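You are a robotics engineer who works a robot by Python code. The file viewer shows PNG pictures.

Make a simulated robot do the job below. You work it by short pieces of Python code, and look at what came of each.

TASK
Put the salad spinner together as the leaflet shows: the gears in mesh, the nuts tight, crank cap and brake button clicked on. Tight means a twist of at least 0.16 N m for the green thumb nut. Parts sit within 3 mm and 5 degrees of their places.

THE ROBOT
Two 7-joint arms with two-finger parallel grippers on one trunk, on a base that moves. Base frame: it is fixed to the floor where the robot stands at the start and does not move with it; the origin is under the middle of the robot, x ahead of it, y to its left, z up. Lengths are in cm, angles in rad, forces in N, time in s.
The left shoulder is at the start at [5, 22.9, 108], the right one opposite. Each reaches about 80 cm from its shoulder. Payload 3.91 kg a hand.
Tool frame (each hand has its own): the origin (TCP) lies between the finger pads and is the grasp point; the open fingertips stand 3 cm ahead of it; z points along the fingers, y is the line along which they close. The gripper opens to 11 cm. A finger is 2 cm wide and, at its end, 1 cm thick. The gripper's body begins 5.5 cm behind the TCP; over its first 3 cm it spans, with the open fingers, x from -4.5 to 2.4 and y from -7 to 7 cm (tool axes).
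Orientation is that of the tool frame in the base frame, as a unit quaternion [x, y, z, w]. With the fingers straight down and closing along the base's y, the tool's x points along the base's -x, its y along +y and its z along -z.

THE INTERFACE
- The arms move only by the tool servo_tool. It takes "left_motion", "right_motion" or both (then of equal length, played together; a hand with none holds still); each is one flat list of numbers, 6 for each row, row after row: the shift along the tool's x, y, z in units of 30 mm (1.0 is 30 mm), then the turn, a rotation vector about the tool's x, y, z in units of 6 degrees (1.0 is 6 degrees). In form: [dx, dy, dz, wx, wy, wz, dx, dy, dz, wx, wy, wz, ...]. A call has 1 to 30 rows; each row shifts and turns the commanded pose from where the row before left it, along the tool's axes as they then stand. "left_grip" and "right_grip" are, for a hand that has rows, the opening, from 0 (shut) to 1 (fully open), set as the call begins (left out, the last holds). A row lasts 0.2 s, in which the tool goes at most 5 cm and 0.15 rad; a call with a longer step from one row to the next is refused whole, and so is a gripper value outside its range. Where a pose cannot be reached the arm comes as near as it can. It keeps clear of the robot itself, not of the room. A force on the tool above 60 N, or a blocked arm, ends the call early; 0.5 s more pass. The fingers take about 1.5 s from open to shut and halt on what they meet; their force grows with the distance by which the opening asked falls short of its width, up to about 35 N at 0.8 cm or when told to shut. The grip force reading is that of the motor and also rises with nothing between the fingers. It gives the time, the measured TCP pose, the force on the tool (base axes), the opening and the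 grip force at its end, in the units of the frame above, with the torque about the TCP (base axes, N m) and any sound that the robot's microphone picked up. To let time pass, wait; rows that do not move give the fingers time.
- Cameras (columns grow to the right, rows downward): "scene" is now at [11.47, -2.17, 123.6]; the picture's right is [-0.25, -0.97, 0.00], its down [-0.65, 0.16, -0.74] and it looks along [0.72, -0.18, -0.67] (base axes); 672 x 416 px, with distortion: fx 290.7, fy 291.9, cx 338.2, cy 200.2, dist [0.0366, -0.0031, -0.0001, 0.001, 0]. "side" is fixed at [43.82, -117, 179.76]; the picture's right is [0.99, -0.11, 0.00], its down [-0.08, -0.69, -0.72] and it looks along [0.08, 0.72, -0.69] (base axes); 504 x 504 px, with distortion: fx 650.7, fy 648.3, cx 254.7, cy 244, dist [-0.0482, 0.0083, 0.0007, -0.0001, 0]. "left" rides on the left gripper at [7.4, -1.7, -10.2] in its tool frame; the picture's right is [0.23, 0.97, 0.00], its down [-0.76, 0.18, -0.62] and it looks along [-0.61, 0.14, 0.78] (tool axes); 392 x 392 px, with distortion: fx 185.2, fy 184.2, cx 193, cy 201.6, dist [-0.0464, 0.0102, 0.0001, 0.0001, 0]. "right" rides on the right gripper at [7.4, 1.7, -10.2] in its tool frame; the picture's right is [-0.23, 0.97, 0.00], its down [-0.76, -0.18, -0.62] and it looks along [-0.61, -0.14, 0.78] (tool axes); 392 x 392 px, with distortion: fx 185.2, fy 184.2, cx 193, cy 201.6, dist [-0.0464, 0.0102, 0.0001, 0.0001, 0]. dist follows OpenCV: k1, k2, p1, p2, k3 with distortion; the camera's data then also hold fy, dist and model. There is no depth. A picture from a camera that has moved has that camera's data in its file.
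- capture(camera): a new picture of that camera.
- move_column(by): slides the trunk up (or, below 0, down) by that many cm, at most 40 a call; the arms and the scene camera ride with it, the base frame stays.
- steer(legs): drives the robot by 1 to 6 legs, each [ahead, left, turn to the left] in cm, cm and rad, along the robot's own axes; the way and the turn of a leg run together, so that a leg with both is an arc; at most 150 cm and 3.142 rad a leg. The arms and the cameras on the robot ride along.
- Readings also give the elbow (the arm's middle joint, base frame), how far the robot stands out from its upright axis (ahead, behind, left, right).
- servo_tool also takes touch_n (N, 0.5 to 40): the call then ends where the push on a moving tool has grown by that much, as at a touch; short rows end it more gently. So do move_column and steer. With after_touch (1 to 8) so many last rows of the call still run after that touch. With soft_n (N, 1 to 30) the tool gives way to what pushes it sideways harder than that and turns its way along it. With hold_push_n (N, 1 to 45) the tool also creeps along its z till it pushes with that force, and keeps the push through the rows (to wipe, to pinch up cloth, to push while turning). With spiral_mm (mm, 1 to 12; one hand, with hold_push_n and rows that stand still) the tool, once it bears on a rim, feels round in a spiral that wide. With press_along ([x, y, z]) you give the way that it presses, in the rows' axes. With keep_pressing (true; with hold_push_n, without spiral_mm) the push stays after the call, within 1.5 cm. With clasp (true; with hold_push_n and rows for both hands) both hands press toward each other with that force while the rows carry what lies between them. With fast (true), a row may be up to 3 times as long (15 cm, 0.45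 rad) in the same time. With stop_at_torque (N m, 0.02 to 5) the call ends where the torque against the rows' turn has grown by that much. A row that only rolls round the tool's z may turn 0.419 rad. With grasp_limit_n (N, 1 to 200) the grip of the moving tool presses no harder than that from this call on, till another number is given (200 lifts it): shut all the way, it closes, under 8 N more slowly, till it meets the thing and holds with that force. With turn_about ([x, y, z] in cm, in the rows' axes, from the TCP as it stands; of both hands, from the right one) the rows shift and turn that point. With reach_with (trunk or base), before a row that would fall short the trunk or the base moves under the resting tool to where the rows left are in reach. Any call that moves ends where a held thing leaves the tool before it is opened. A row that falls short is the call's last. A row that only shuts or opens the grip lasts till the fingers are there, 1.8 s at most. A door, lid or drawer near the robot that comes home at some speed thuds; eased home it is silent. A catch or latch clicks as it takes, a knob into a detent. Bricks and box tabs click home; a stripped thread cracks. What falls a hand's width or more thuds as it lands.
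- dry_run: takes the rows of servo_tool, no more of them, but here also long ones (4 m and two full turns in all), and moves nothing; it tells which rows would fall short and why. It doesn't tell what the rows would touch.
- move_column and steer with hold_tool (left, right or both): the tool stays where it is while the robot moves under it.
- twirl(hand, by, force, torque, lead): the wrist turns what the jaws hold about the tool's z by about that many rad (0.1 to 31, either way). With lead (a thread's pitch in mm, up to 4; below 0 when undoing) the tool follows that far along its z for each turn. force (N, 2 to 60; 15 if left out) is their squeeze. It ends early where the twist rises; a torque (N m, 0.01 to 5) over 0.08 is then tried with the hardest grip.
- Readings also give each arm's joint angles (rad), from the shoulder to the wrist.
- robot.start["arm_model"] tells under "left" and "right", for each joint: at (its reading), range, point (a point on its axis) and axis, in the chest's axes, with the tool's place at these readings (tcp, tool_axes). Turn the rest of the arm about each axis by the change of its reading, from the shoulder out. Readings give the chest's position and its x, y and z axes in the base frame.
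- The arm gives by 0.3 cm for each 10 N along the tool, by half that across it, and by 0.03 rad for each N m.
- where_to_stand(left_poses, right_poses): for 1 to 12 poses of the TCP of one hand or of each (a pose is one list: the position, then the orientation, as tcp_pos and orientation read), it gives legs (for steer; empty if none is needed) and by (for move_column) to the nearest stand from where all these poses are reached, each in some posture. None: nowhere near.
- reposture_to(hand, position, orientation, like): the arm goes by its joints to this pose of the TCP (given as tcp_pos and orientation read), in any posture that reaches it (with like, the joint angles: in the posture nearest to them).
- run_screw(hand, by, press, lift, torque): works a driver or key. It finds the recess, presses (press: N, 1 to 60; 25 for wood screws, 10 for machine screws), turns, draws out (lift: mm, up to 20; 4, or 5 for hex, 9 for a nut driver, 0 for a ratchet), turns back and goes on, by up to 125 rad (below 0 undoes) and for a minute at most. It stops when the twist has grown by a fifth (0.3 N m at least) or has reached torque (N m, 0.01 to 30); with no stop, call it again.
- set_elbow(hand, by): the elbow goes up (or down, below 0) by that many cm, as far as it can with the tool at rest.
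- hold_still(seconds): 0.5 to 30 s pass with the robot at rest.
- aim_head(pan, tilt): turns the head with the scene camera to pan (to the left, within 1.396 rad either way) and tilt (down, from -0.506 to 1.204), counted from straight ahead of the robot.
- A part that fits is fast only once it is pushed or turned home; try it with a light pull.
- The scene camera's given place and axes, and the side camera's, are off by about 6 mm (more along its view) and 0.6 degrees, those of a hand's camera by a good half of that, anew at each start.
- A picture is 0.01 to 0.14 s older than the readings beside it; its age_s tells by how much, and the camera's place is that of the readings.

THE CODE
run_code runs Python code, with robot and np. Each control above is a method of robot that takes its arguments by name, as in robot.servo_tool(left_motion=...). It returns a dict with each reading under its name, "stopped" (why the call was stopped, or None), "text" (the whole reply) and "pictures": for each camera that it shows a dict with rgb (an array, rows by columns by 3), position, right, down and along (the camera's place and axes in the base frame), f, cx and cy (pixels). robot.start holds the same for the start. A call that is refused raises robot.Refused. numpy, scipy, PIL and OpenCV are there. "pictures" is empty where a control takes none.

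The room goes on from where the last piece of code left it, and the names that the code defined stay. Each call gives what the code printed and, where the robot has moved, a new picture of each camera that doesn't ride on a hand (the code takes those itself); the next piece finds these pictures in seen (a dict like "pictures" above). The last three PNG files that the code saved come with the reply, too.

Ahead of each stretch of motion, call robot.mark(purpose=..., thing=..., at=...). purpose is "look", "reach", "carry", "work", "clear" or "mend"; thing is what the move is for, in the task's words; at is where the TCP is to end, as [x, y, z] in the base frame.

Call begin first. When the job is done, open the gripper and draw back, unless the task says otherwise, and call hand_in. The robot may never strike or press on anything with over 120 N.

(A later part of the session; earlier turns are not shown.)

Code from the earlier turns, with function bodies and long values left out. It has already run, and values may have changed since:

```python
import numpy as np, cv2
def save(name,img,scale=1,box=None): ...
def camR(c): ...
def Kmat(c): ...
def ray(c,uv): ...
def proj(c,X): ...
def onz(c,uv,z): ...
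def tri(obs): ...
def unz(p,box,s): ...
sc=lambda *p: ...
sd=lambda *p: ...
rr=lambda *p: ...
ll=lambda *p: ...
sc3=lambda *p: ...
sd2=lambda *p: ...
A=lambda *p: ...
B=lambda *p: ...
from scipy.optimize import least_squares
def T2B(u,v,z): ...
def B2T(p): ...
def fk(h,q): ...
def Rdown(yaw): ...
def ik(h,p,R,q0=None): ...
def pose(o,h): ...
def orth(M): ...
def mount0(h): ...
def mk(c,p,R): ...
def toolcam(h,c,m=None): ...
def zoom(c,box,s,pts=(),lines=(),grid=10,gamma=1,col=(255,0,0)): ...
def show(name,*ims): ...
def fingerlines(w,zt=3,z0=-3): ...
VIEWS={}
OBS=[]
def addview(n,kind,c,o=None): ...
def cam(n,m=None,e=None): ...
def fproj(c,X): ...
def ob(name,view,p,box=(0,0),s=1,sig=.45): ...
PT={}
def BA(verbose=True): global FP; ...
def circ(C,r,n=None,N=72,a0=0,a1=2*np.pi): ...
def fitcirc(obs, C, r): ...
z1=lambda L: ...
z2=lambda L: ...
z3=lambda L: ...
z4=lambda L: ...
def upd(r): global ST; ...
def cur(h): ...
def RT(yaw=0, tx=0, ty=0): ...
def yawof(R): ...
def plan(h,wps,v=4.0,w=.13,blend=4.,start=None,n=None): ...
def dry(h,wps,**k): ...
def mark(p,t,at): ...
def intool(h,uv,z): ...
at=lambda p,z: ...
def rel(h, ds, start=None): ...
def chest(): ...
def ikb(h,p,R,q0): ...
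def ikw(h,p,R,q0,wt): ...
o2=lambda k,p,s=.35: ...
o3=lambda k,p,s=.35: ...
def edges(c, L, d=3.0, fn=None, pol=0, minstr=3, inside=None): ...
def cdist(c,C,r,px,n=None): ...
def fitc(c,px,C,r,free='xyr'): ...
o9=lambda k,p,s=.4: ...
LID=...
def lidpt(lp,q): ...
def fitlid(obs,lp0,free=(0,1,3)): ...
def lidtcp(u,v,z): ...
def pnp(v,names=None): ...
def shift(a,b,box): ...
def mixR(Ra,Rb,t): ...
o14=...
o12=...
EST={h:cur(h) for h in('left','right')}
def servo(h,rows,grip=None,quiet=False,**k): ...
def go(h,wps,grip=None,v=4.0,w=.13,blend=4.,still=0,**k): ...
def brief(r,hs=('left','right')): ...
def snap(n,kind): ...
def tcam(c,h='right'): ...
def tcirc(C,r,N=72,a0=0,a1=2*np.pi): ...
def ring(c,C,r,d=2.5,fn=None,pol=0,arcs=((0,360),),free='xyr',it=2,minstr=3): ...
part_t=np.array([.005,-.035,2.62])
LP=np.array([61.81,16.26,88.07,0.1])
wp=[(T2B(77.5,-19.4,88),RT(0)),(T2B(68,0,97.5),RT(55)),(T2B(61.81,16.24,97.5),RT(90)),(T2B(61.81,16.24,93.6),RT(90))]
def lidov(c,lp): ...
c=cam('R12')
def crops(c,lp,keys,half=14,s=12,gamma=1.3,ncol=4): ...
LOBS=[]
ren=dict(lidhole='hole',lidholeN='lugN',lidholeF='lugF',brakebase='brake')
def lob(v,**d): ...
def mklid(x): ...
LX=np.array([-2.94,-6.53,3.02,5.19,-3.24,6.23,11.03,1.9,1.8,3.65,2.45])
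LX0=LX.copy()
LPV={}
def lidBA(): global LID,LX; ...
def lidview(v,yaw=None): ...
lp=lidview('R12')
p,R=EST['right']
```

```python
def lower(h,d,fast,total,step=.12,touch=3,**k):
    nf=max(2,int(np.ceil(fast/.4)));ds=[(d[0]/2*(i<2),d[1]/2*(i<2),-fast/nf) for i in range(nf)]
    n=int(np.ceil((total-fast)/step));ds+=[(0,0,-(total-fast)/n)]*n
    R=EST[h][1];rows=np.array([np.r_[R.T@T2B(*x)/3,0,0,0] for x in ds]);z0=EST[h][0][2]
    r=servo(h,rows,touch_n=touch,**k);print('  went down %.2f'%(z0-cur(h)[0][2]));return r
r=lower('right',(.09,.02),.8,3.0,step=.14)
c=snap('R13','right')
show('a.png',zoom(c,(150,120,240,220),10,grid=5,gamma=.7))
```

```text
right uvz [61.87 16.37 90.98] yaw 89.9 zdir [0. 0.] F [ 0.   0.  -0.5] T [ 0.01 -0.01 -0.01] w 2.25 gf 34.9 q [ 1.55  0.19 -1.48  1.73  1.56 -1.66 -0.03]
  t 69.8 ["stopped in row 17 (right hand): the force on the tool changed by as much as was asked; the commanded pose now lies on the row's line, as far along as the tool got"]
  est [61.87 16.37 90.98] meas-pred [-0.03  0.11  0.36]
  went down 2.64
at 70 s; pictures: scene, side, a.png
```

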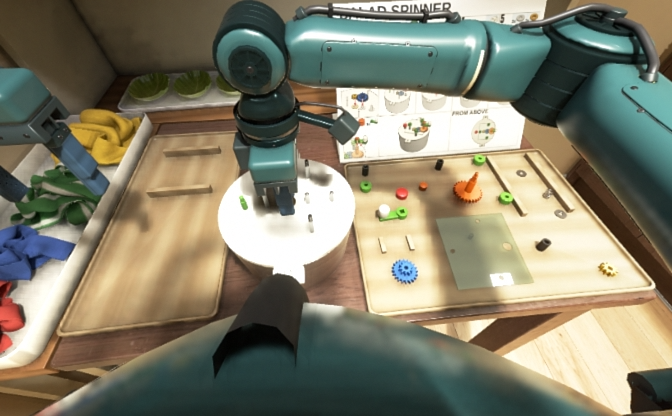

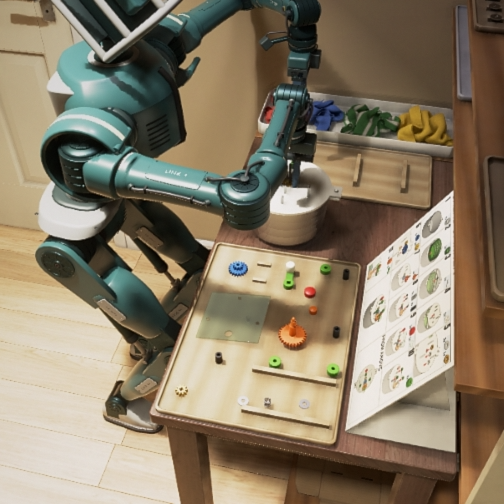

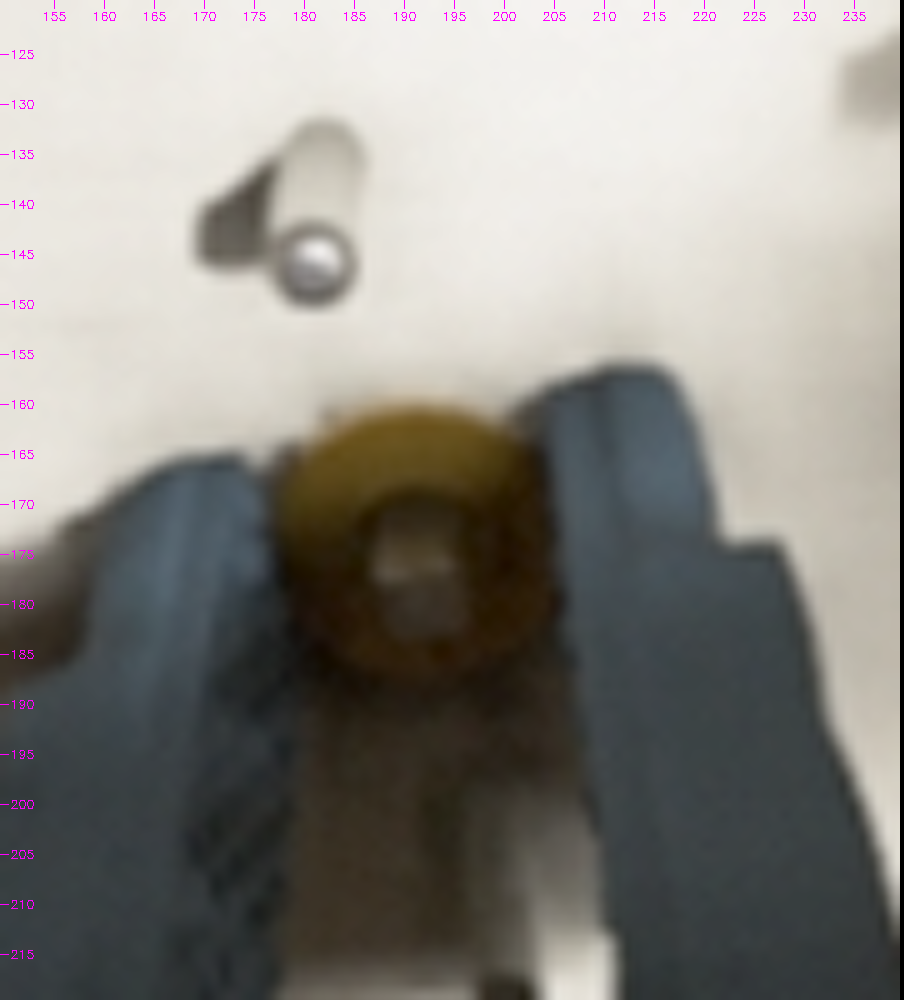

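```python
mark('clear','brass washer',T2B(61.9,16.3,96))
r=servo('right',np.zeros((1,6)),grip=2.9,quiet=True)
p,R=EST['right']
r=go('right',[(p+[0,0,5.5],RT(90))],v=2.5)
c=snap('R14','right');S13=snap('S13','scene')
show('a.png',zoom(c,(150,100,240,190),10,grid=5,gamma=.8),zoom(S13,(270,185,310,220),14,grid=5))
cR=cam('R2')
for n,p_ in (('stripR near L',(666,678)),('stripR near R',(637,683)),('stripR far',(752,930)),('stripL near L',(921,626)),('stripL near R',(893,630))): print(n,B2T(onz(cR,unz(p_,(0,0),4),77.55)))
wp=[(T2B(61.9,5,97),RT(90)),(T2B(62.83,-33.8,88),RT(90)),(T2B(62.83,-33.8,82),RT(90))]
dry('right',wp,blend=6)
```

```text
right uvz [61.93 16.23 96.53] yaw 89.9 zdir [0. 0.] F [-0.8 -0.7 -0.2] T [ 0.04  0.03 -0.03] w 2.96 gf 0.0 q [ 1.63  0.18 -1.4   1.7   1.65 -1.75 -0.03]
  t 71.6 []
  est [61.89 16.33 96.5 ] meas-pred [ 0.06 -0.14  0.05]
stripR near L [ 63.09  -35.071  77.55 ]
stripR near R [ 63.043 -36.105  77.55 ]
stripR far [ 76.391 -35.365  77.55 ]
stripL near L [ 63.155 -26.329  77.55 ]
stripL near R [ 63.09  -27.246  77.55 ]
every row is in reach
at 72 s; pictures: scene, side, a.png
```

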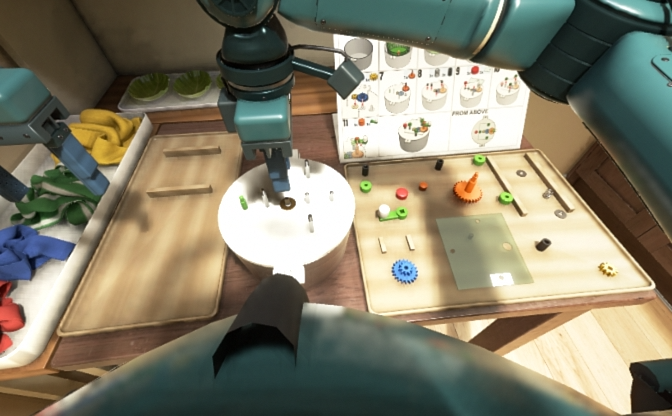

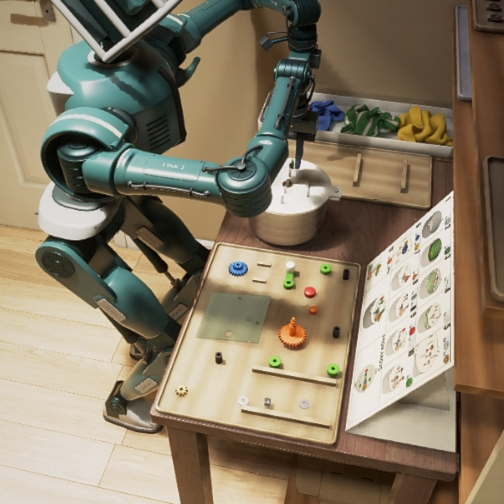

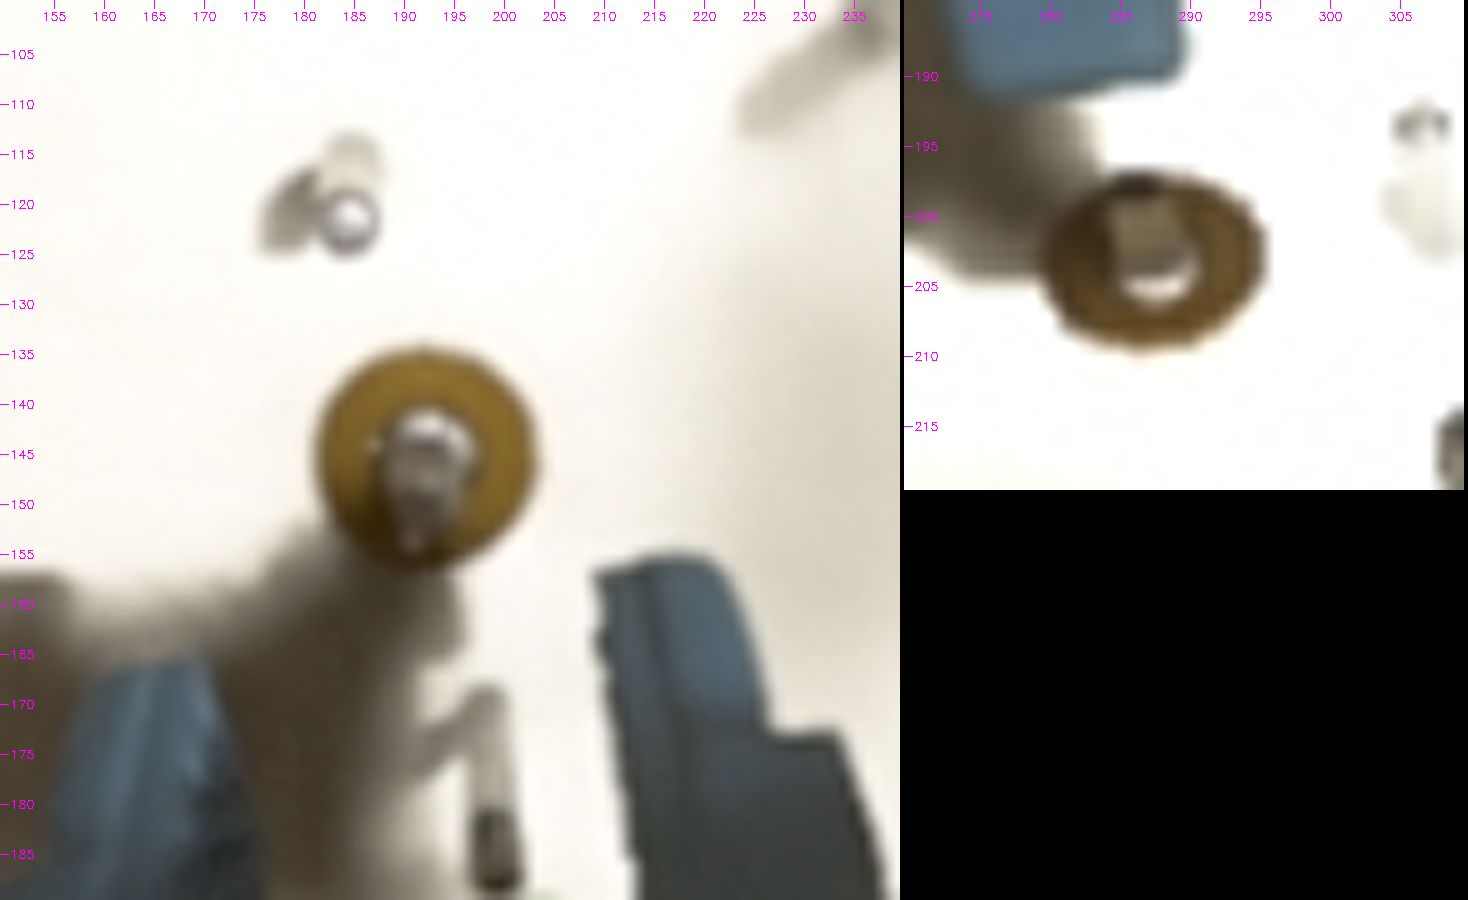

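```python
mark('reach','grey washer',T2B(62.83,-33.7,79.55))
wp=[(T2B(61.9,3,96.5),RT(90)),(T2B(62.83,-33.7,89),RT(90)),(T2B(62.83,-33.7,82),RT(90))]
r=go('right',wp,blend=7,grip=2.8)
c=snap('R15','right')
show('a.png',zoom(c,(80,60,300,240),6,grid=10,gamma=1,pts=fproj(c,[PT['w2'],PT['spring'],PT['w1'],PT['yellow']])))
```

```text
right uvz [ 62.8  -33.73  81.98] yaw 89.9 zdir [-0.     0.003] F [-0.7 -0.5 -0.5] T [ 0.01 -0.01 -0.01] w 2.77 gf 0.0 q [ 1.24  1.45 -1.42  1.72  1.5  -1.4  -1.29]
  t 75.3 []
  est [ 62.82 -33.71  81.99] meas-pred [-0.03 -0.03 -0.02]
at 75 s; pictures: scene, side, a.png
```

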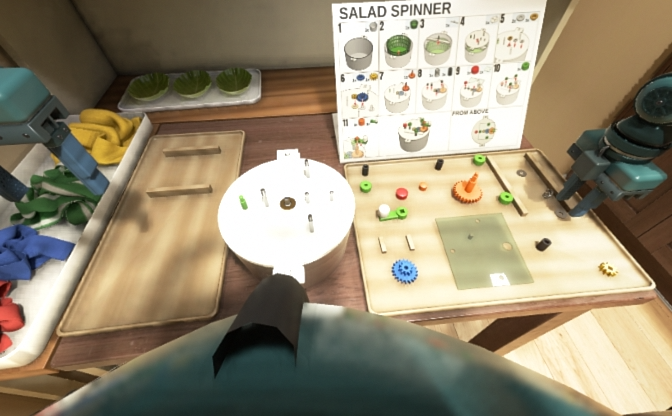

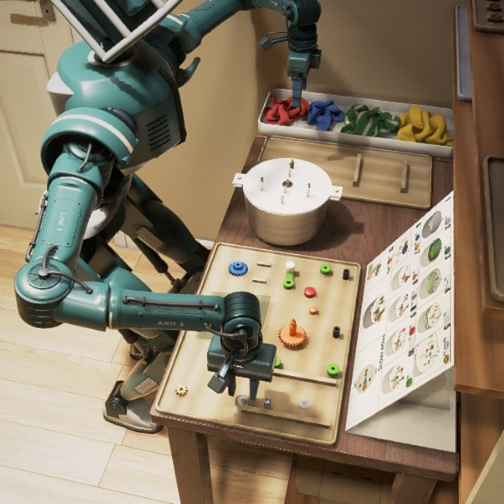

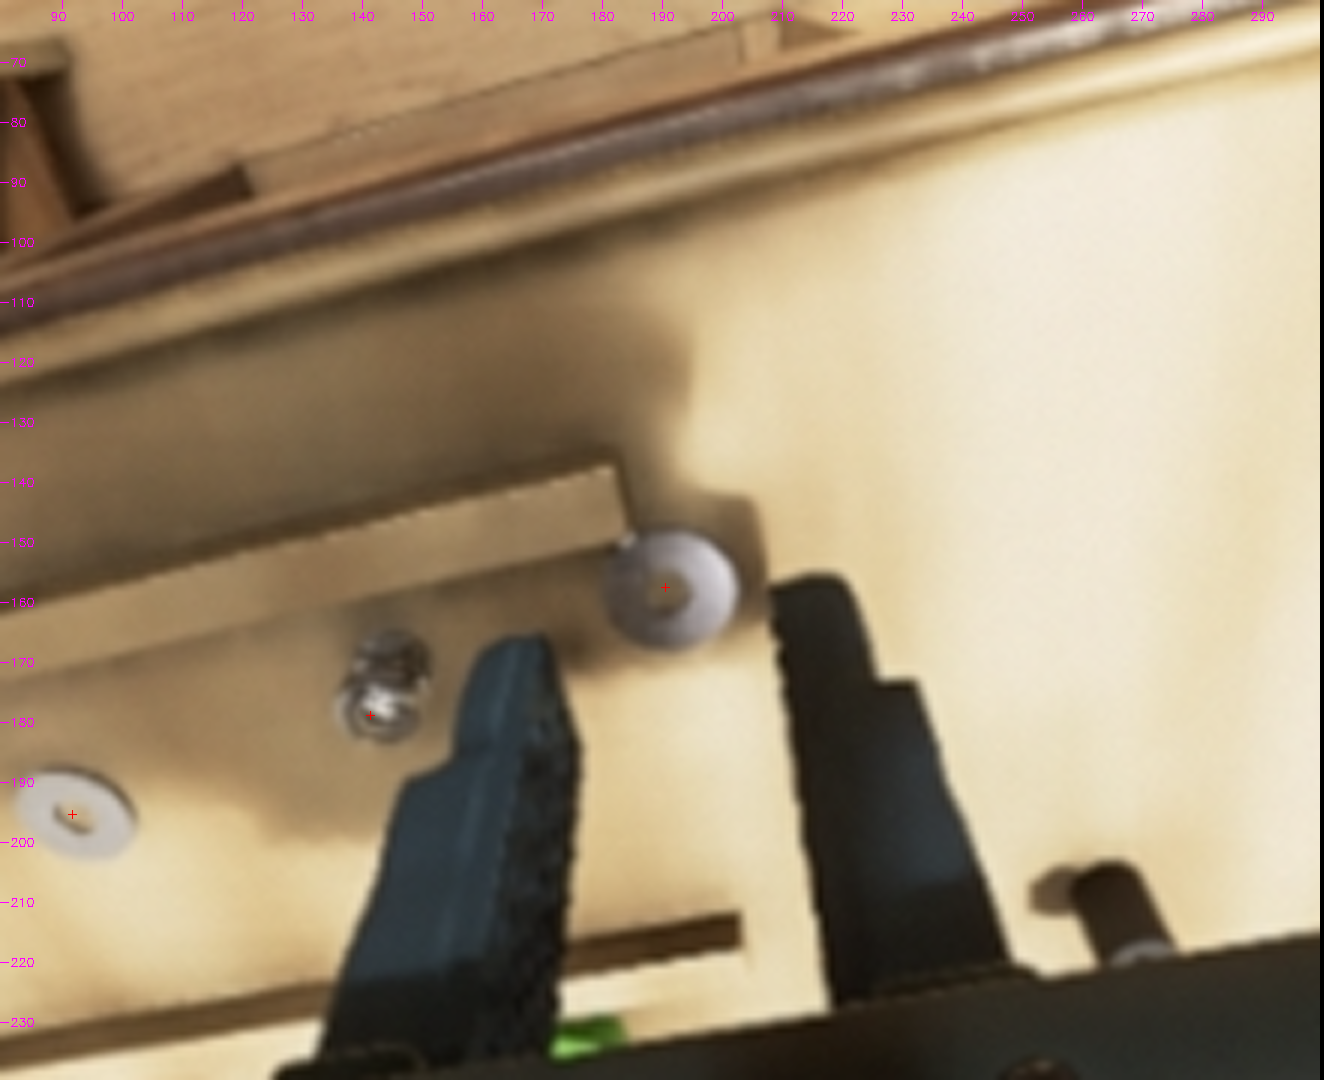

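```python
c=cam('R15')
for a,b in (((184.8,149.7),(666,678)),((182.0,136.7),(637,683))):
    X,e=tri([(c,a),(cam('R2'),unz(b,(0,0),4))]);print(B2T(X),e)
Cw,rw,e,px=ring(c,onz(c,(191.2,158),76.68),1.0,arcs=((-50,250),));print(B2T(Cw),rw,e)
Cwh,rwh,e,px=ring(c,Cw,.34,d=1.5);print(B2T(Cwh),rwh,e)
X,e=tri([(c,(191,158.1)),(cam('R2'),unz((701,653),(0,0),4))]);print(B2T(X),e)
X,e=tri([(c,(92,195.7)),(cam('R9'),unz((283,547),(0,0),4))]);print(B2T(X),e)
show('a.png',zoom(c,(170,135,215,175),16,grid=5,lines=[fproj(c,circ(Cw,rw)),fproj(c,circ(Cwh,rwh))]),zoom(c,(128,158,158,190),16,grid=5))
```

```text
[ 63.083 -35.065  77.567] [[0.0, -0.0], [0.0, 0.0]]
[ 63.05  -36.13   77.499] [[-0.2, 0.2], [-0.1, -0.1]]
[ 62.883 -33.754  76.68 ] 0.999648773146121 0.1068781357004216
[ 62.858 -33.76   76.68 ] 0.3428993657071676 0.16776152192270735
[ 62.861 -33.81   76.709] [[0.0, -0.0], [0.0, 0.0]]
[ 73.983 -32.11   76.695] [[-0.4, 0.0], [0.0, -0.3]]
at 75 s; pictures: a.png
```

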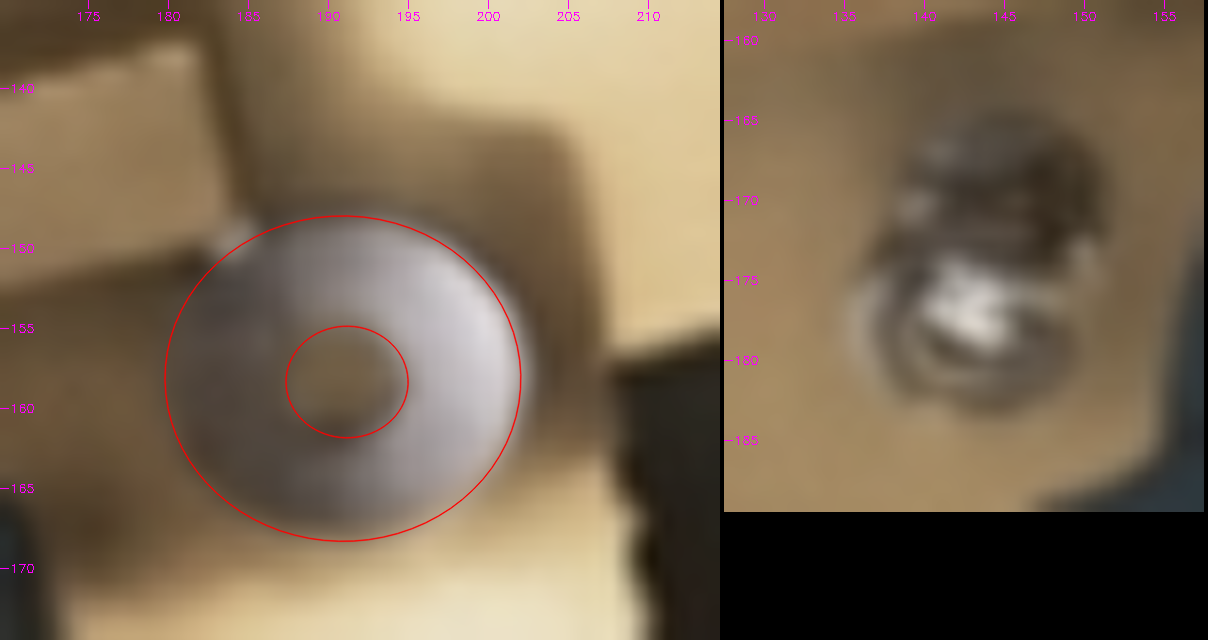

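```python
p=B2T(EST['right'][0])
r=lower('right',(62.87-p[0],-33.74-p[1]),p[2]-79.85,p[2]-79.2,step=.08,touch=3)
r=servo('right',np.vstack([rel('right',[(0,0,-.06)]),np.zeros((3,6))]))
```

```text
right uvz [ 62.92 -33.73  79.63] yaw 89.9 zdir [-0.     0.003] F [0.6 0.1 0.3] T [-0.03 -0.    0.02] w 2.77 gf 0.0 q [ 1.19  1.43 -1.44  1.7   1.48 -1.34 -1.29]
  t 78.4 ["stopped in row 13 (right hand): the force on the tool changed by as much as was asked; the commanded pose now lies on the row's line, as far along as the tool got"]
  est [ 62.92 -33.73  79.63] meas-pred [0.05 0.01 0.43]
  went down 2.36
right uvz [ 62.92 -33.73  79.63] yaw 89.9 zdir [0.001 0.002] F [0.7 0.1 0.6] T [ 0.03 -0.04  0.02] w 2.77 gf 0.0 q [ 1.19  1.43 -1.44  1.7   1.48 -1.34 -1.29]
  t 79.3 []
  est [ 62.92 -33.73  79.59] meas-pred [0.   0.   0.06]
at 79 s; pictures: scene, side
```

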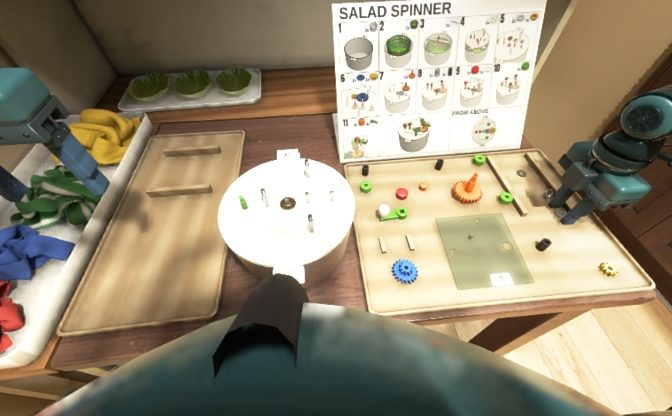

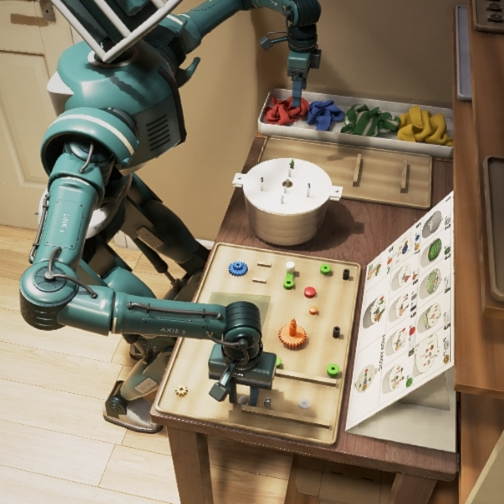

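```python
r=servo('right',np.vstack([rel('right',[(0,0,-.05)]),np.zeros((2,6))]))
r=servo('right',np.zeros((1,6)),grip=0,grasp_limit_n=10)
c=snap('R16','right');tc=tcam(c)
C0=onz(tc,(191,176),2.88)
Ch,rh,e,px=ring(tc,C0,.34,d=2);print(Ch,rh,e)
show('a.png',zoom(c,(150,140,240,210),12,grid=5,lines=[fproj(tc,circ(Ch,rh)),fproj(tc,circ(Ch,1.0))],gamma=.8))
```

```text
right uvz [ 62.92 -33.73  79.63] yaw 89.9 zdir [-0.     0.003] F [0.5 0.2 3.3] T [-0.01  0.07  0.01] w 2.79 gf 0.1 q [ 1.19  1.43 -1.44  1.7   1.48 -1.34 -1.29]
  t 80.0 []
  est [ 62.92 -33.73  79.57] meas-pred [ 0.   -0.    0.09]
right uvz [ 62.92 -33.72  79.63] yaw 89.9 zdir [-0.     0.003] F [-0.3 -1.7  2.4] T [0.03 0.04 0.01] w 1.93 gf 9.5 q [ 1.19  1.43 -1.44  1.7   1.48 -1.34 -1.29]
  t 81.2 []
  est [ 62.92 -33.73  79.57] meas-pred [-0.    0.01  0.06]
[-0.457 -0.113  2.88 ] 0.4108167168438684 0.14094019439797068
at 81 s; pictures: scene, side, a.png
```

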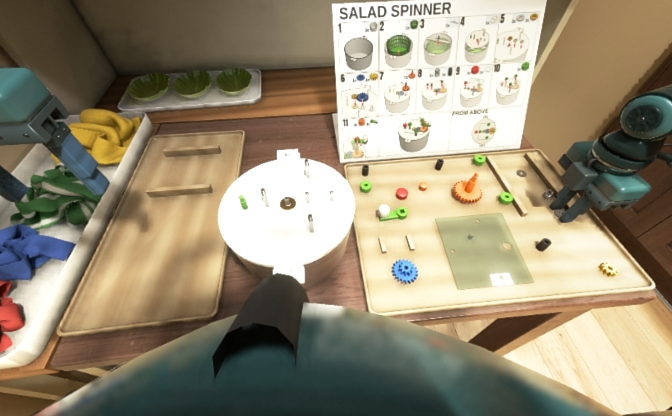

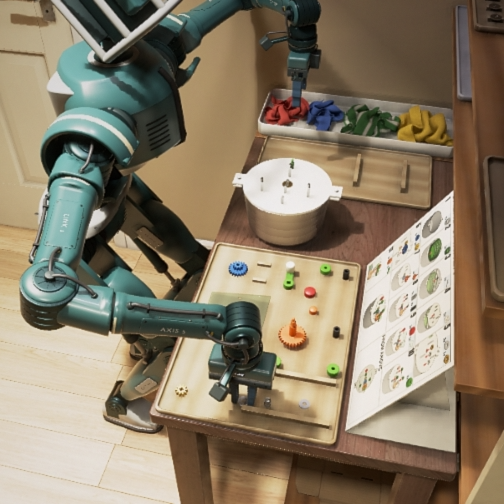

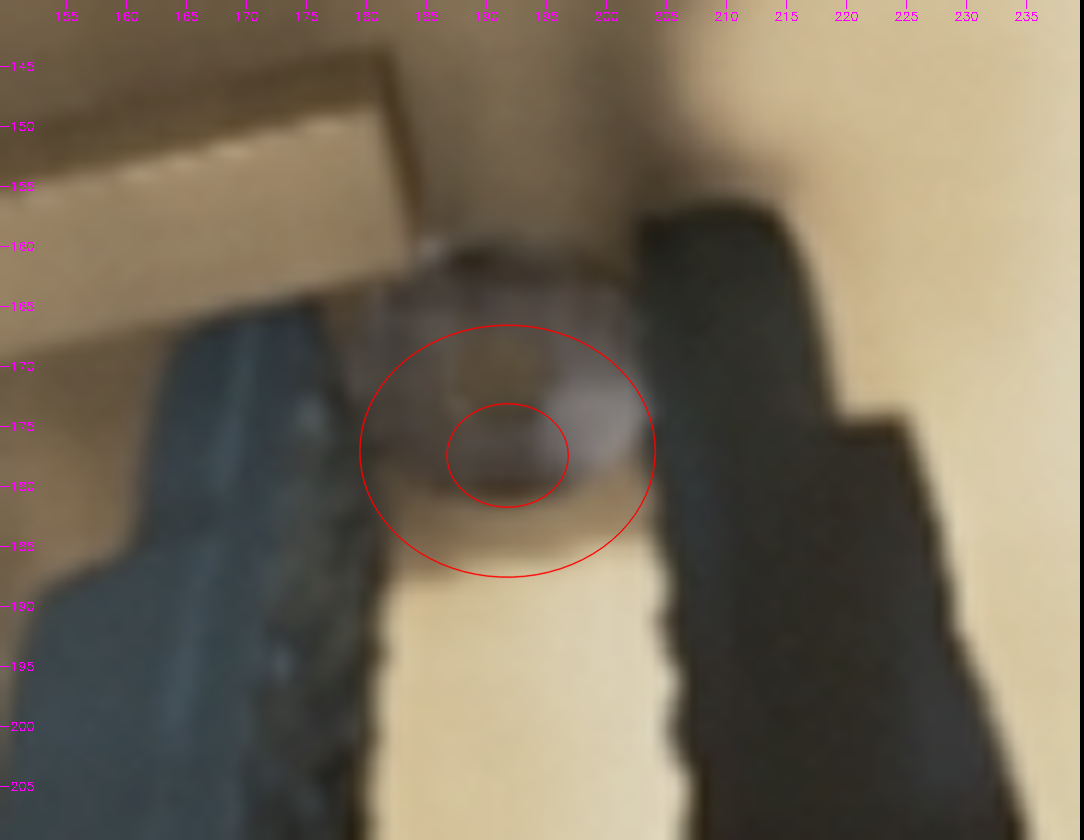

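```python
LP=np.array([61.92,16.27,88.05,0.0])
part_t=np.array([.12,-.03,2.88])
def over(key,z,yaw=90,pt=None):
    pt=part_t if pt is None else pt;R=RT(yaw);q=lidpt(LP,key)-R@pt;q[2]=z;return q,R
mark('carry','grey washer',over('pinB',91.1)[0])
p=EST['right'][0]
wp=[(p+[0,0,10],RT(90)),(T2B(61.9,-4,96.5),RT(90)),over('pinB',96.5),over('pinB',93.7)]
dry('right',wp,blend=5)
r=go('right',wp,blend=5)
c=snap('R17','right')
show('a.png',crops(c,LP,['pinO','pinB','postN','postF','brake','lugN','lugF','hole'],half=16,s=12))
show('b.png',zoom(c,(150,130,240,210),12,grid=5,gamma=.8))
```

```text
every row is in reach
right uvz [61.6  13.39 93.61] yaw 89.9 zdir [-0.     0.003] F [0.2 0.4 0.1] T [ 0.01  0.   -0.04] w 1.92 gf 9.4 q [ 1.57  0.28 -1.42  1.81  1.61 -1.71 -0.04]
  t 84.9 []
  est [61.8  13.42 93.67] meas-pred [-0.29 -0.03 -0.09]
at 85 s; pictures: scene, side, a.png, b.png
```

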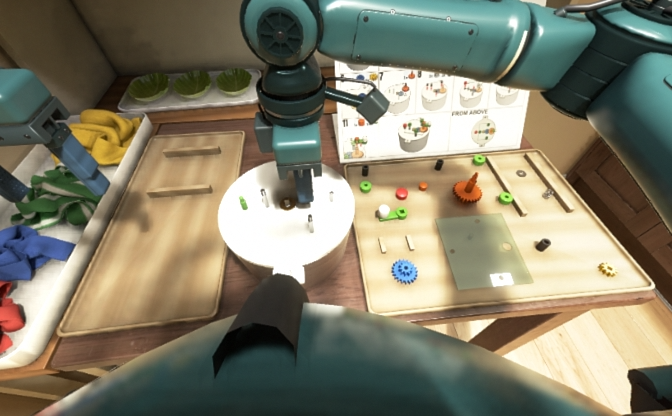

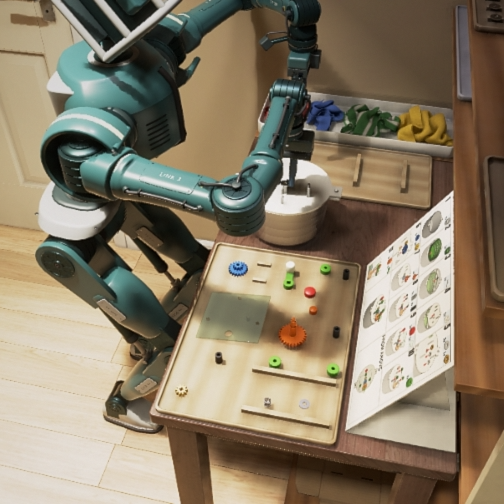

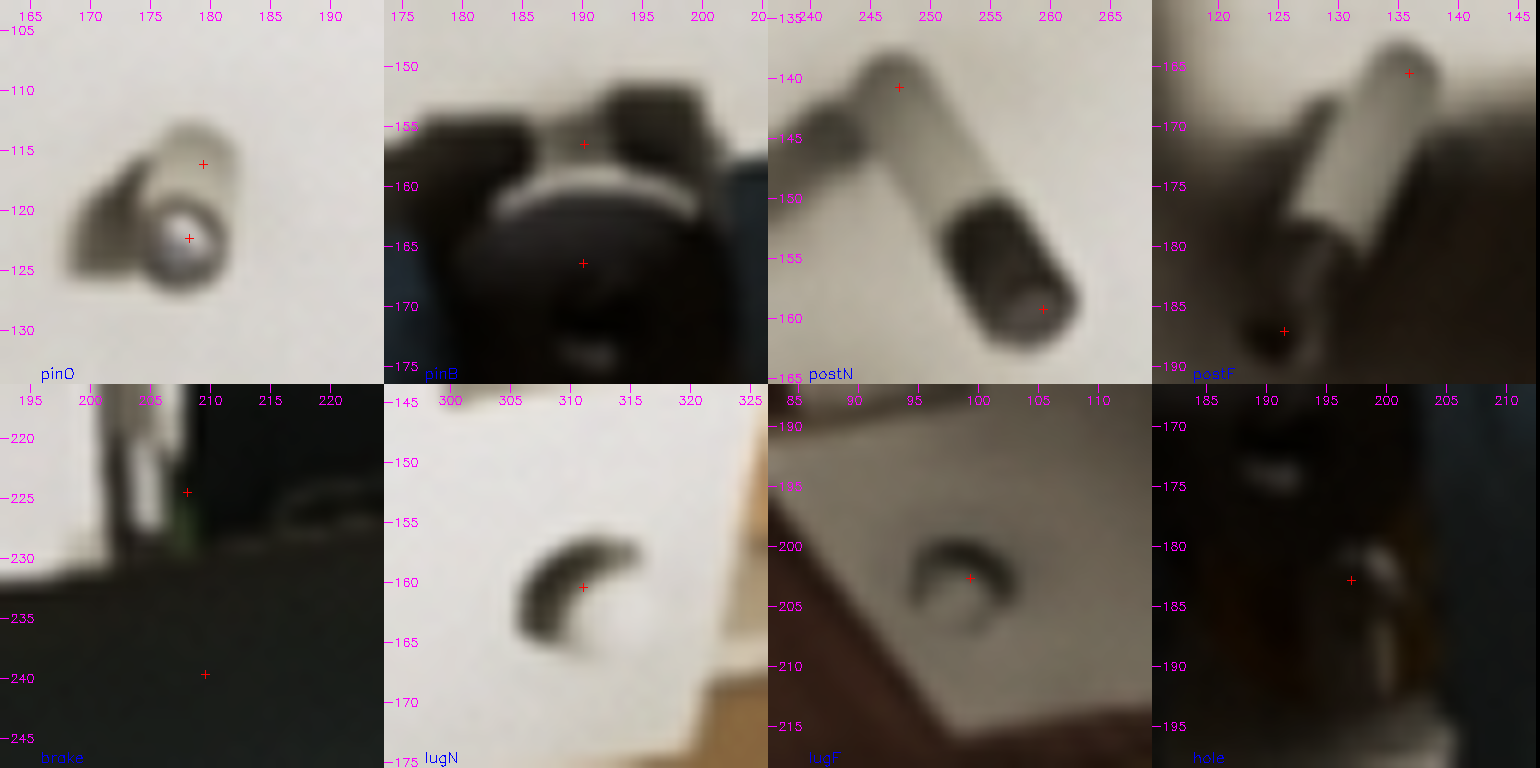

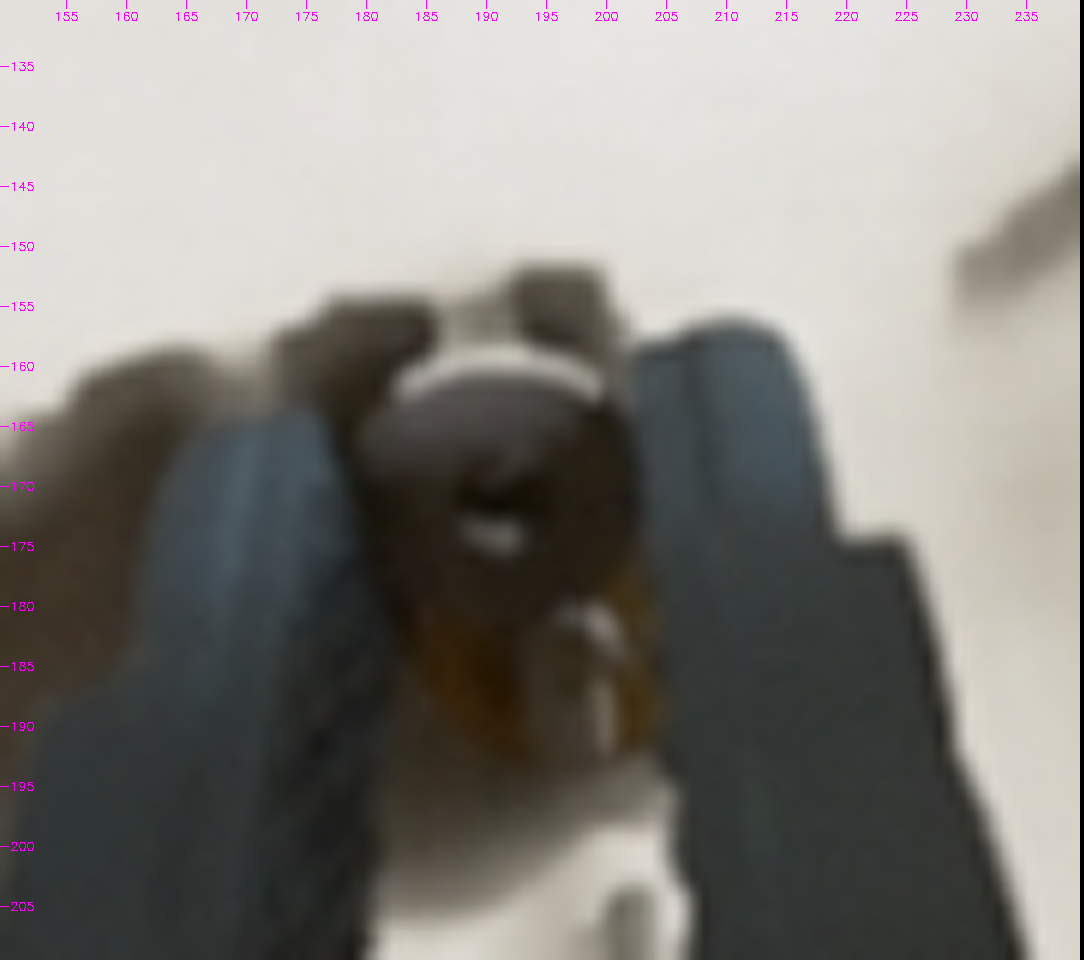

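```python
lob('R17',pinO=(178.6,116.6),pinOtip=(177.6,123.0),postN=(246.7,141.0),postNtip=(258.5,159.4),postF=(135.2,165.8),postFtip=(124.6,187.3),lugN=(310.7,161.0),lugF=(98.8,202.9))
lp=lidview('R17')
def rimfit(v,lp0=None,r=None):
    c=cam(v);lp0=LP if lp0 is None else lp0;C=lidpt(lp0,'hole');rr=r or 10.05
    for d in (4,2):
        px=[]
        for a,b in((14,166),(194,346)):
            L=fproj(c,circ(C,rr,N=60,a0=np.radians(a),a1=np.radians(b)));px.append(edges(c,L,d,fn=lambda im:im[...,2],pol=-1,minstr=15,inside=fproj(c,C)))
        px=np.vstack(px);px=px[(px.min(1)>2)&(px[:,0]<389)&(px[:,1]<(205 if VIEWS[v]['kind']!='scene' else 400))]
        C,rr,e=fitc(c,px,C,rr,'xyz' if r else 'xyr')
    return B2T(C),rr,e,len(px)
for v in('R12','R17'): print(v,rimfit(v,LPV.get(v,lp)),rimfit(v,r=10.05))
c=cam('R17');tc=tcam(c)
print('near bottom edge',onz(tc,(190.8,158.5),2.98),'near top edge',[onz(tc,(190.8,160.7),z) for z in(2.7,2.8)])
t16=tcam(cam('R16'))
for z in(2.7,2.8): print(z,ring(t16,onz(t16,(191.3,170.6),z),.35,d=1.5,minstr=1)[:3],ring(t16,onz(t16,(191.3,170.6),z),1.0,d=1.5,arcs=((110,250),(-70,70)),free='xy',minstr=1)[:3])
```

```text
R17 lid [61.988 16.273 88.067 -0.032] err 0.13
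R12 (array([61.913, 16.308, 88.048]), np.float64(9.959239347855059), np.float64(0.08773432922057961), 73) (array([61.93 , 16.375, 87.906]), np.float64(10.05), np.float64(0.09376525811433001), 73)
R17 (array([61.972, 16.321, 88.067]), np.float64(9.968242238876284), np.float64(0.10783475989524617), 59) (array([61.987, 16.404, 87.939]), np.float64(10.05), np.float64(0.10783347720650102), 59)
near bottom edge [1.158 0.193 2.98 ] near top edge [array([1.114, 0.183, 2.7  ]), array([1.066, 0.171, 2.8  ])]
2.7 (array([0.245, 0.003, 2.7  ]), np.float64(0.3919152436650644), np.float64(0.22567306138986043)) (array([ 0.232, -0.007,  2.7  ]), np.float64(1.0), np.float64(0.20436290478763047))
2.8 (array([ 0.19, -0.01,  2.8 ]), np.float64(0.3945504211846158), np.float64(0.2153805610875228)) (array([ 0.174, -0.021,  2.8  ]), np.float64(1.0), np.float64(0.19702530828385337))
at 85 s; pictures: none, as the robot has not moved
```

```python
def lidauto(v):
    C,rr,e,n=rimfit(v,r=9.963);lp=np.r_[C+[.018,-.049,0],LP[3]];print(v,'lid',lp,'err %.2f'%e,n);return lp
def need(lp,key,pt=None,h='right'):
    p,R=EST[h];q=p+R@(part_t if pt is None else pt);d=B2T(lidpt(lp,key)-q);print('part',B2T(q).round(2),'need',d.round(3));return d
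part_t=np.array([.16,-.02,2.9])
d=need(lp,'pinB')
r=lower('right',d,.55,3.0,step=.14,touch=2.5)
c=snap('R18','right')
show('b.png',zoom(c,(150,130,240,210),12,grid=5,gamma=.6))
```

```text
part [61.82 13.26 90.77] need [ 0.165  0.051 -2.706]
right uvz [61.9  13.33 91.  ] yaw 89.9 zdir [-0.     0.003] F [-0.3 -0.6  0.4] T [0.02 0.04 0.02] w 1.92 gf 9.2 q [ 1.54  0.29 -1.47  1.81  1.56 -1.66 -0.04]
  t 89.0 ["stopped in row 18 (right hand): the force on the tool changed by as much as was asked; the commanded pose now lies on the row's line, as far along as the tool got"]
  est [61.9  13.33 91.  ] meas-pred [-0.07 -0.13  0.33]
  went down 2.67
at 89 s; pictures: scene, side, b.png
```

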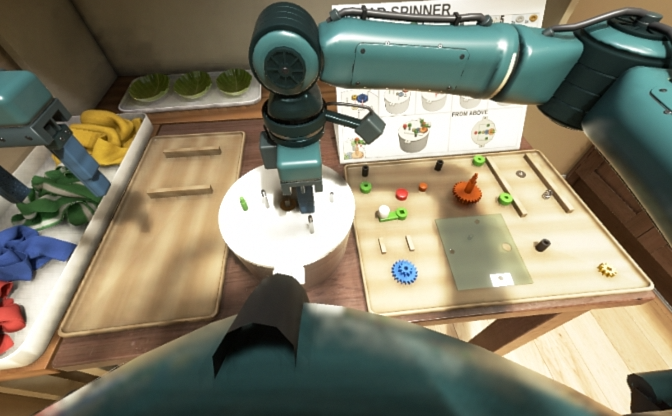

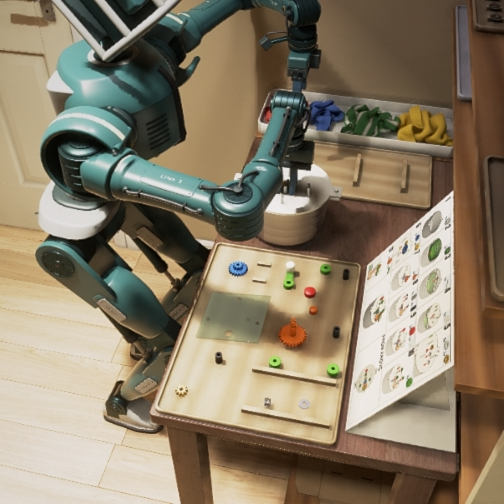

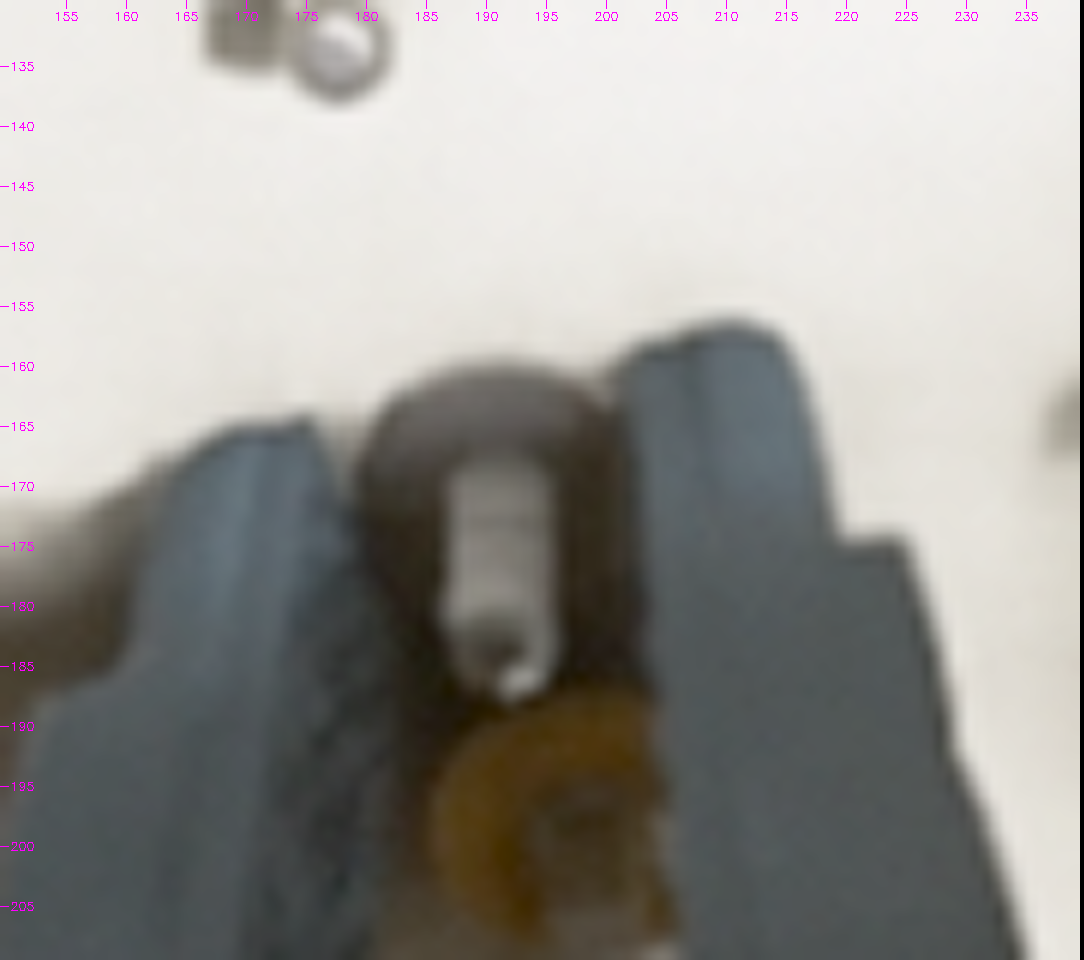

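```python
def leave(h,grip,up,wps,**k):
    p,R=EST[h];rows=np.vstack([np.zeros((1,6)),plan(h,[(p+[0,0,up],R)]+wps,start=EST[h],**k)]);return servo(h,rows,grip)
mark('clear','grey washer',EST['right'][0]+[0,0,5.5])
r=leave('right',2.8,4.5,[],v=2.5)
c=snap('R19','right')
mark('reach','grey washer',T2B(73.98,-32.1,79.6))
wp=[(T2B(63,2,96),RT(90)),(T2B(73.98,-32.1,89),RT(90)),(T2B(73.98,-32.1,81.5),RT(90))]
r=go('right',wp,blend=7)
c2=snap('R20','right')
Cw,rw,e,px=ring(c2,T2B(73.98,-32.1,76.78),1.0,d=3);print(B2T(Cw),rw,e)
show('a.png',zoom(c,(140,90,250,200),7,grid=10,gamma=.8),zoom(c2,(130,110,260,220),7,grid=10,lines=[fproj(c2,circ(Cw,rw))]))
```

```text
right uvz [61.96 13.53 95.58] yaw 89.9 zdir [-0.     0.003] F [ 0.5 -0.2  0.7] T [-0.04 -0.    0.01] w 2.8 gf 0.0 q [ 1.6   0.27 -1.4   1.79  1.64 -1.74 -0.04]
  t 90.6 []
  est [61.92 13.39 95.52] meas-pred [0.06 0.2  0.08]
right uvz [ 74.4  -32.02  81.77] yaw 90.5 zdir [-0.    -0.007] F [-0.7  0.5  0. ] T [-0.02  0.   -0.01] w 2.8 gf 0.0 q [ 1.34  1.06 -1.46  1.26  1.48 -1.46 -1.38]
  t 94.1 []
  est [ 74.4  -32.02  81.77] meas-pred [0.42 0.08 0.27]
[ 73.979 -32.222  76.78 ] 1.0487072692135568 0.672965147627573
at 94 s; pictures: scene, side, a.png
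```

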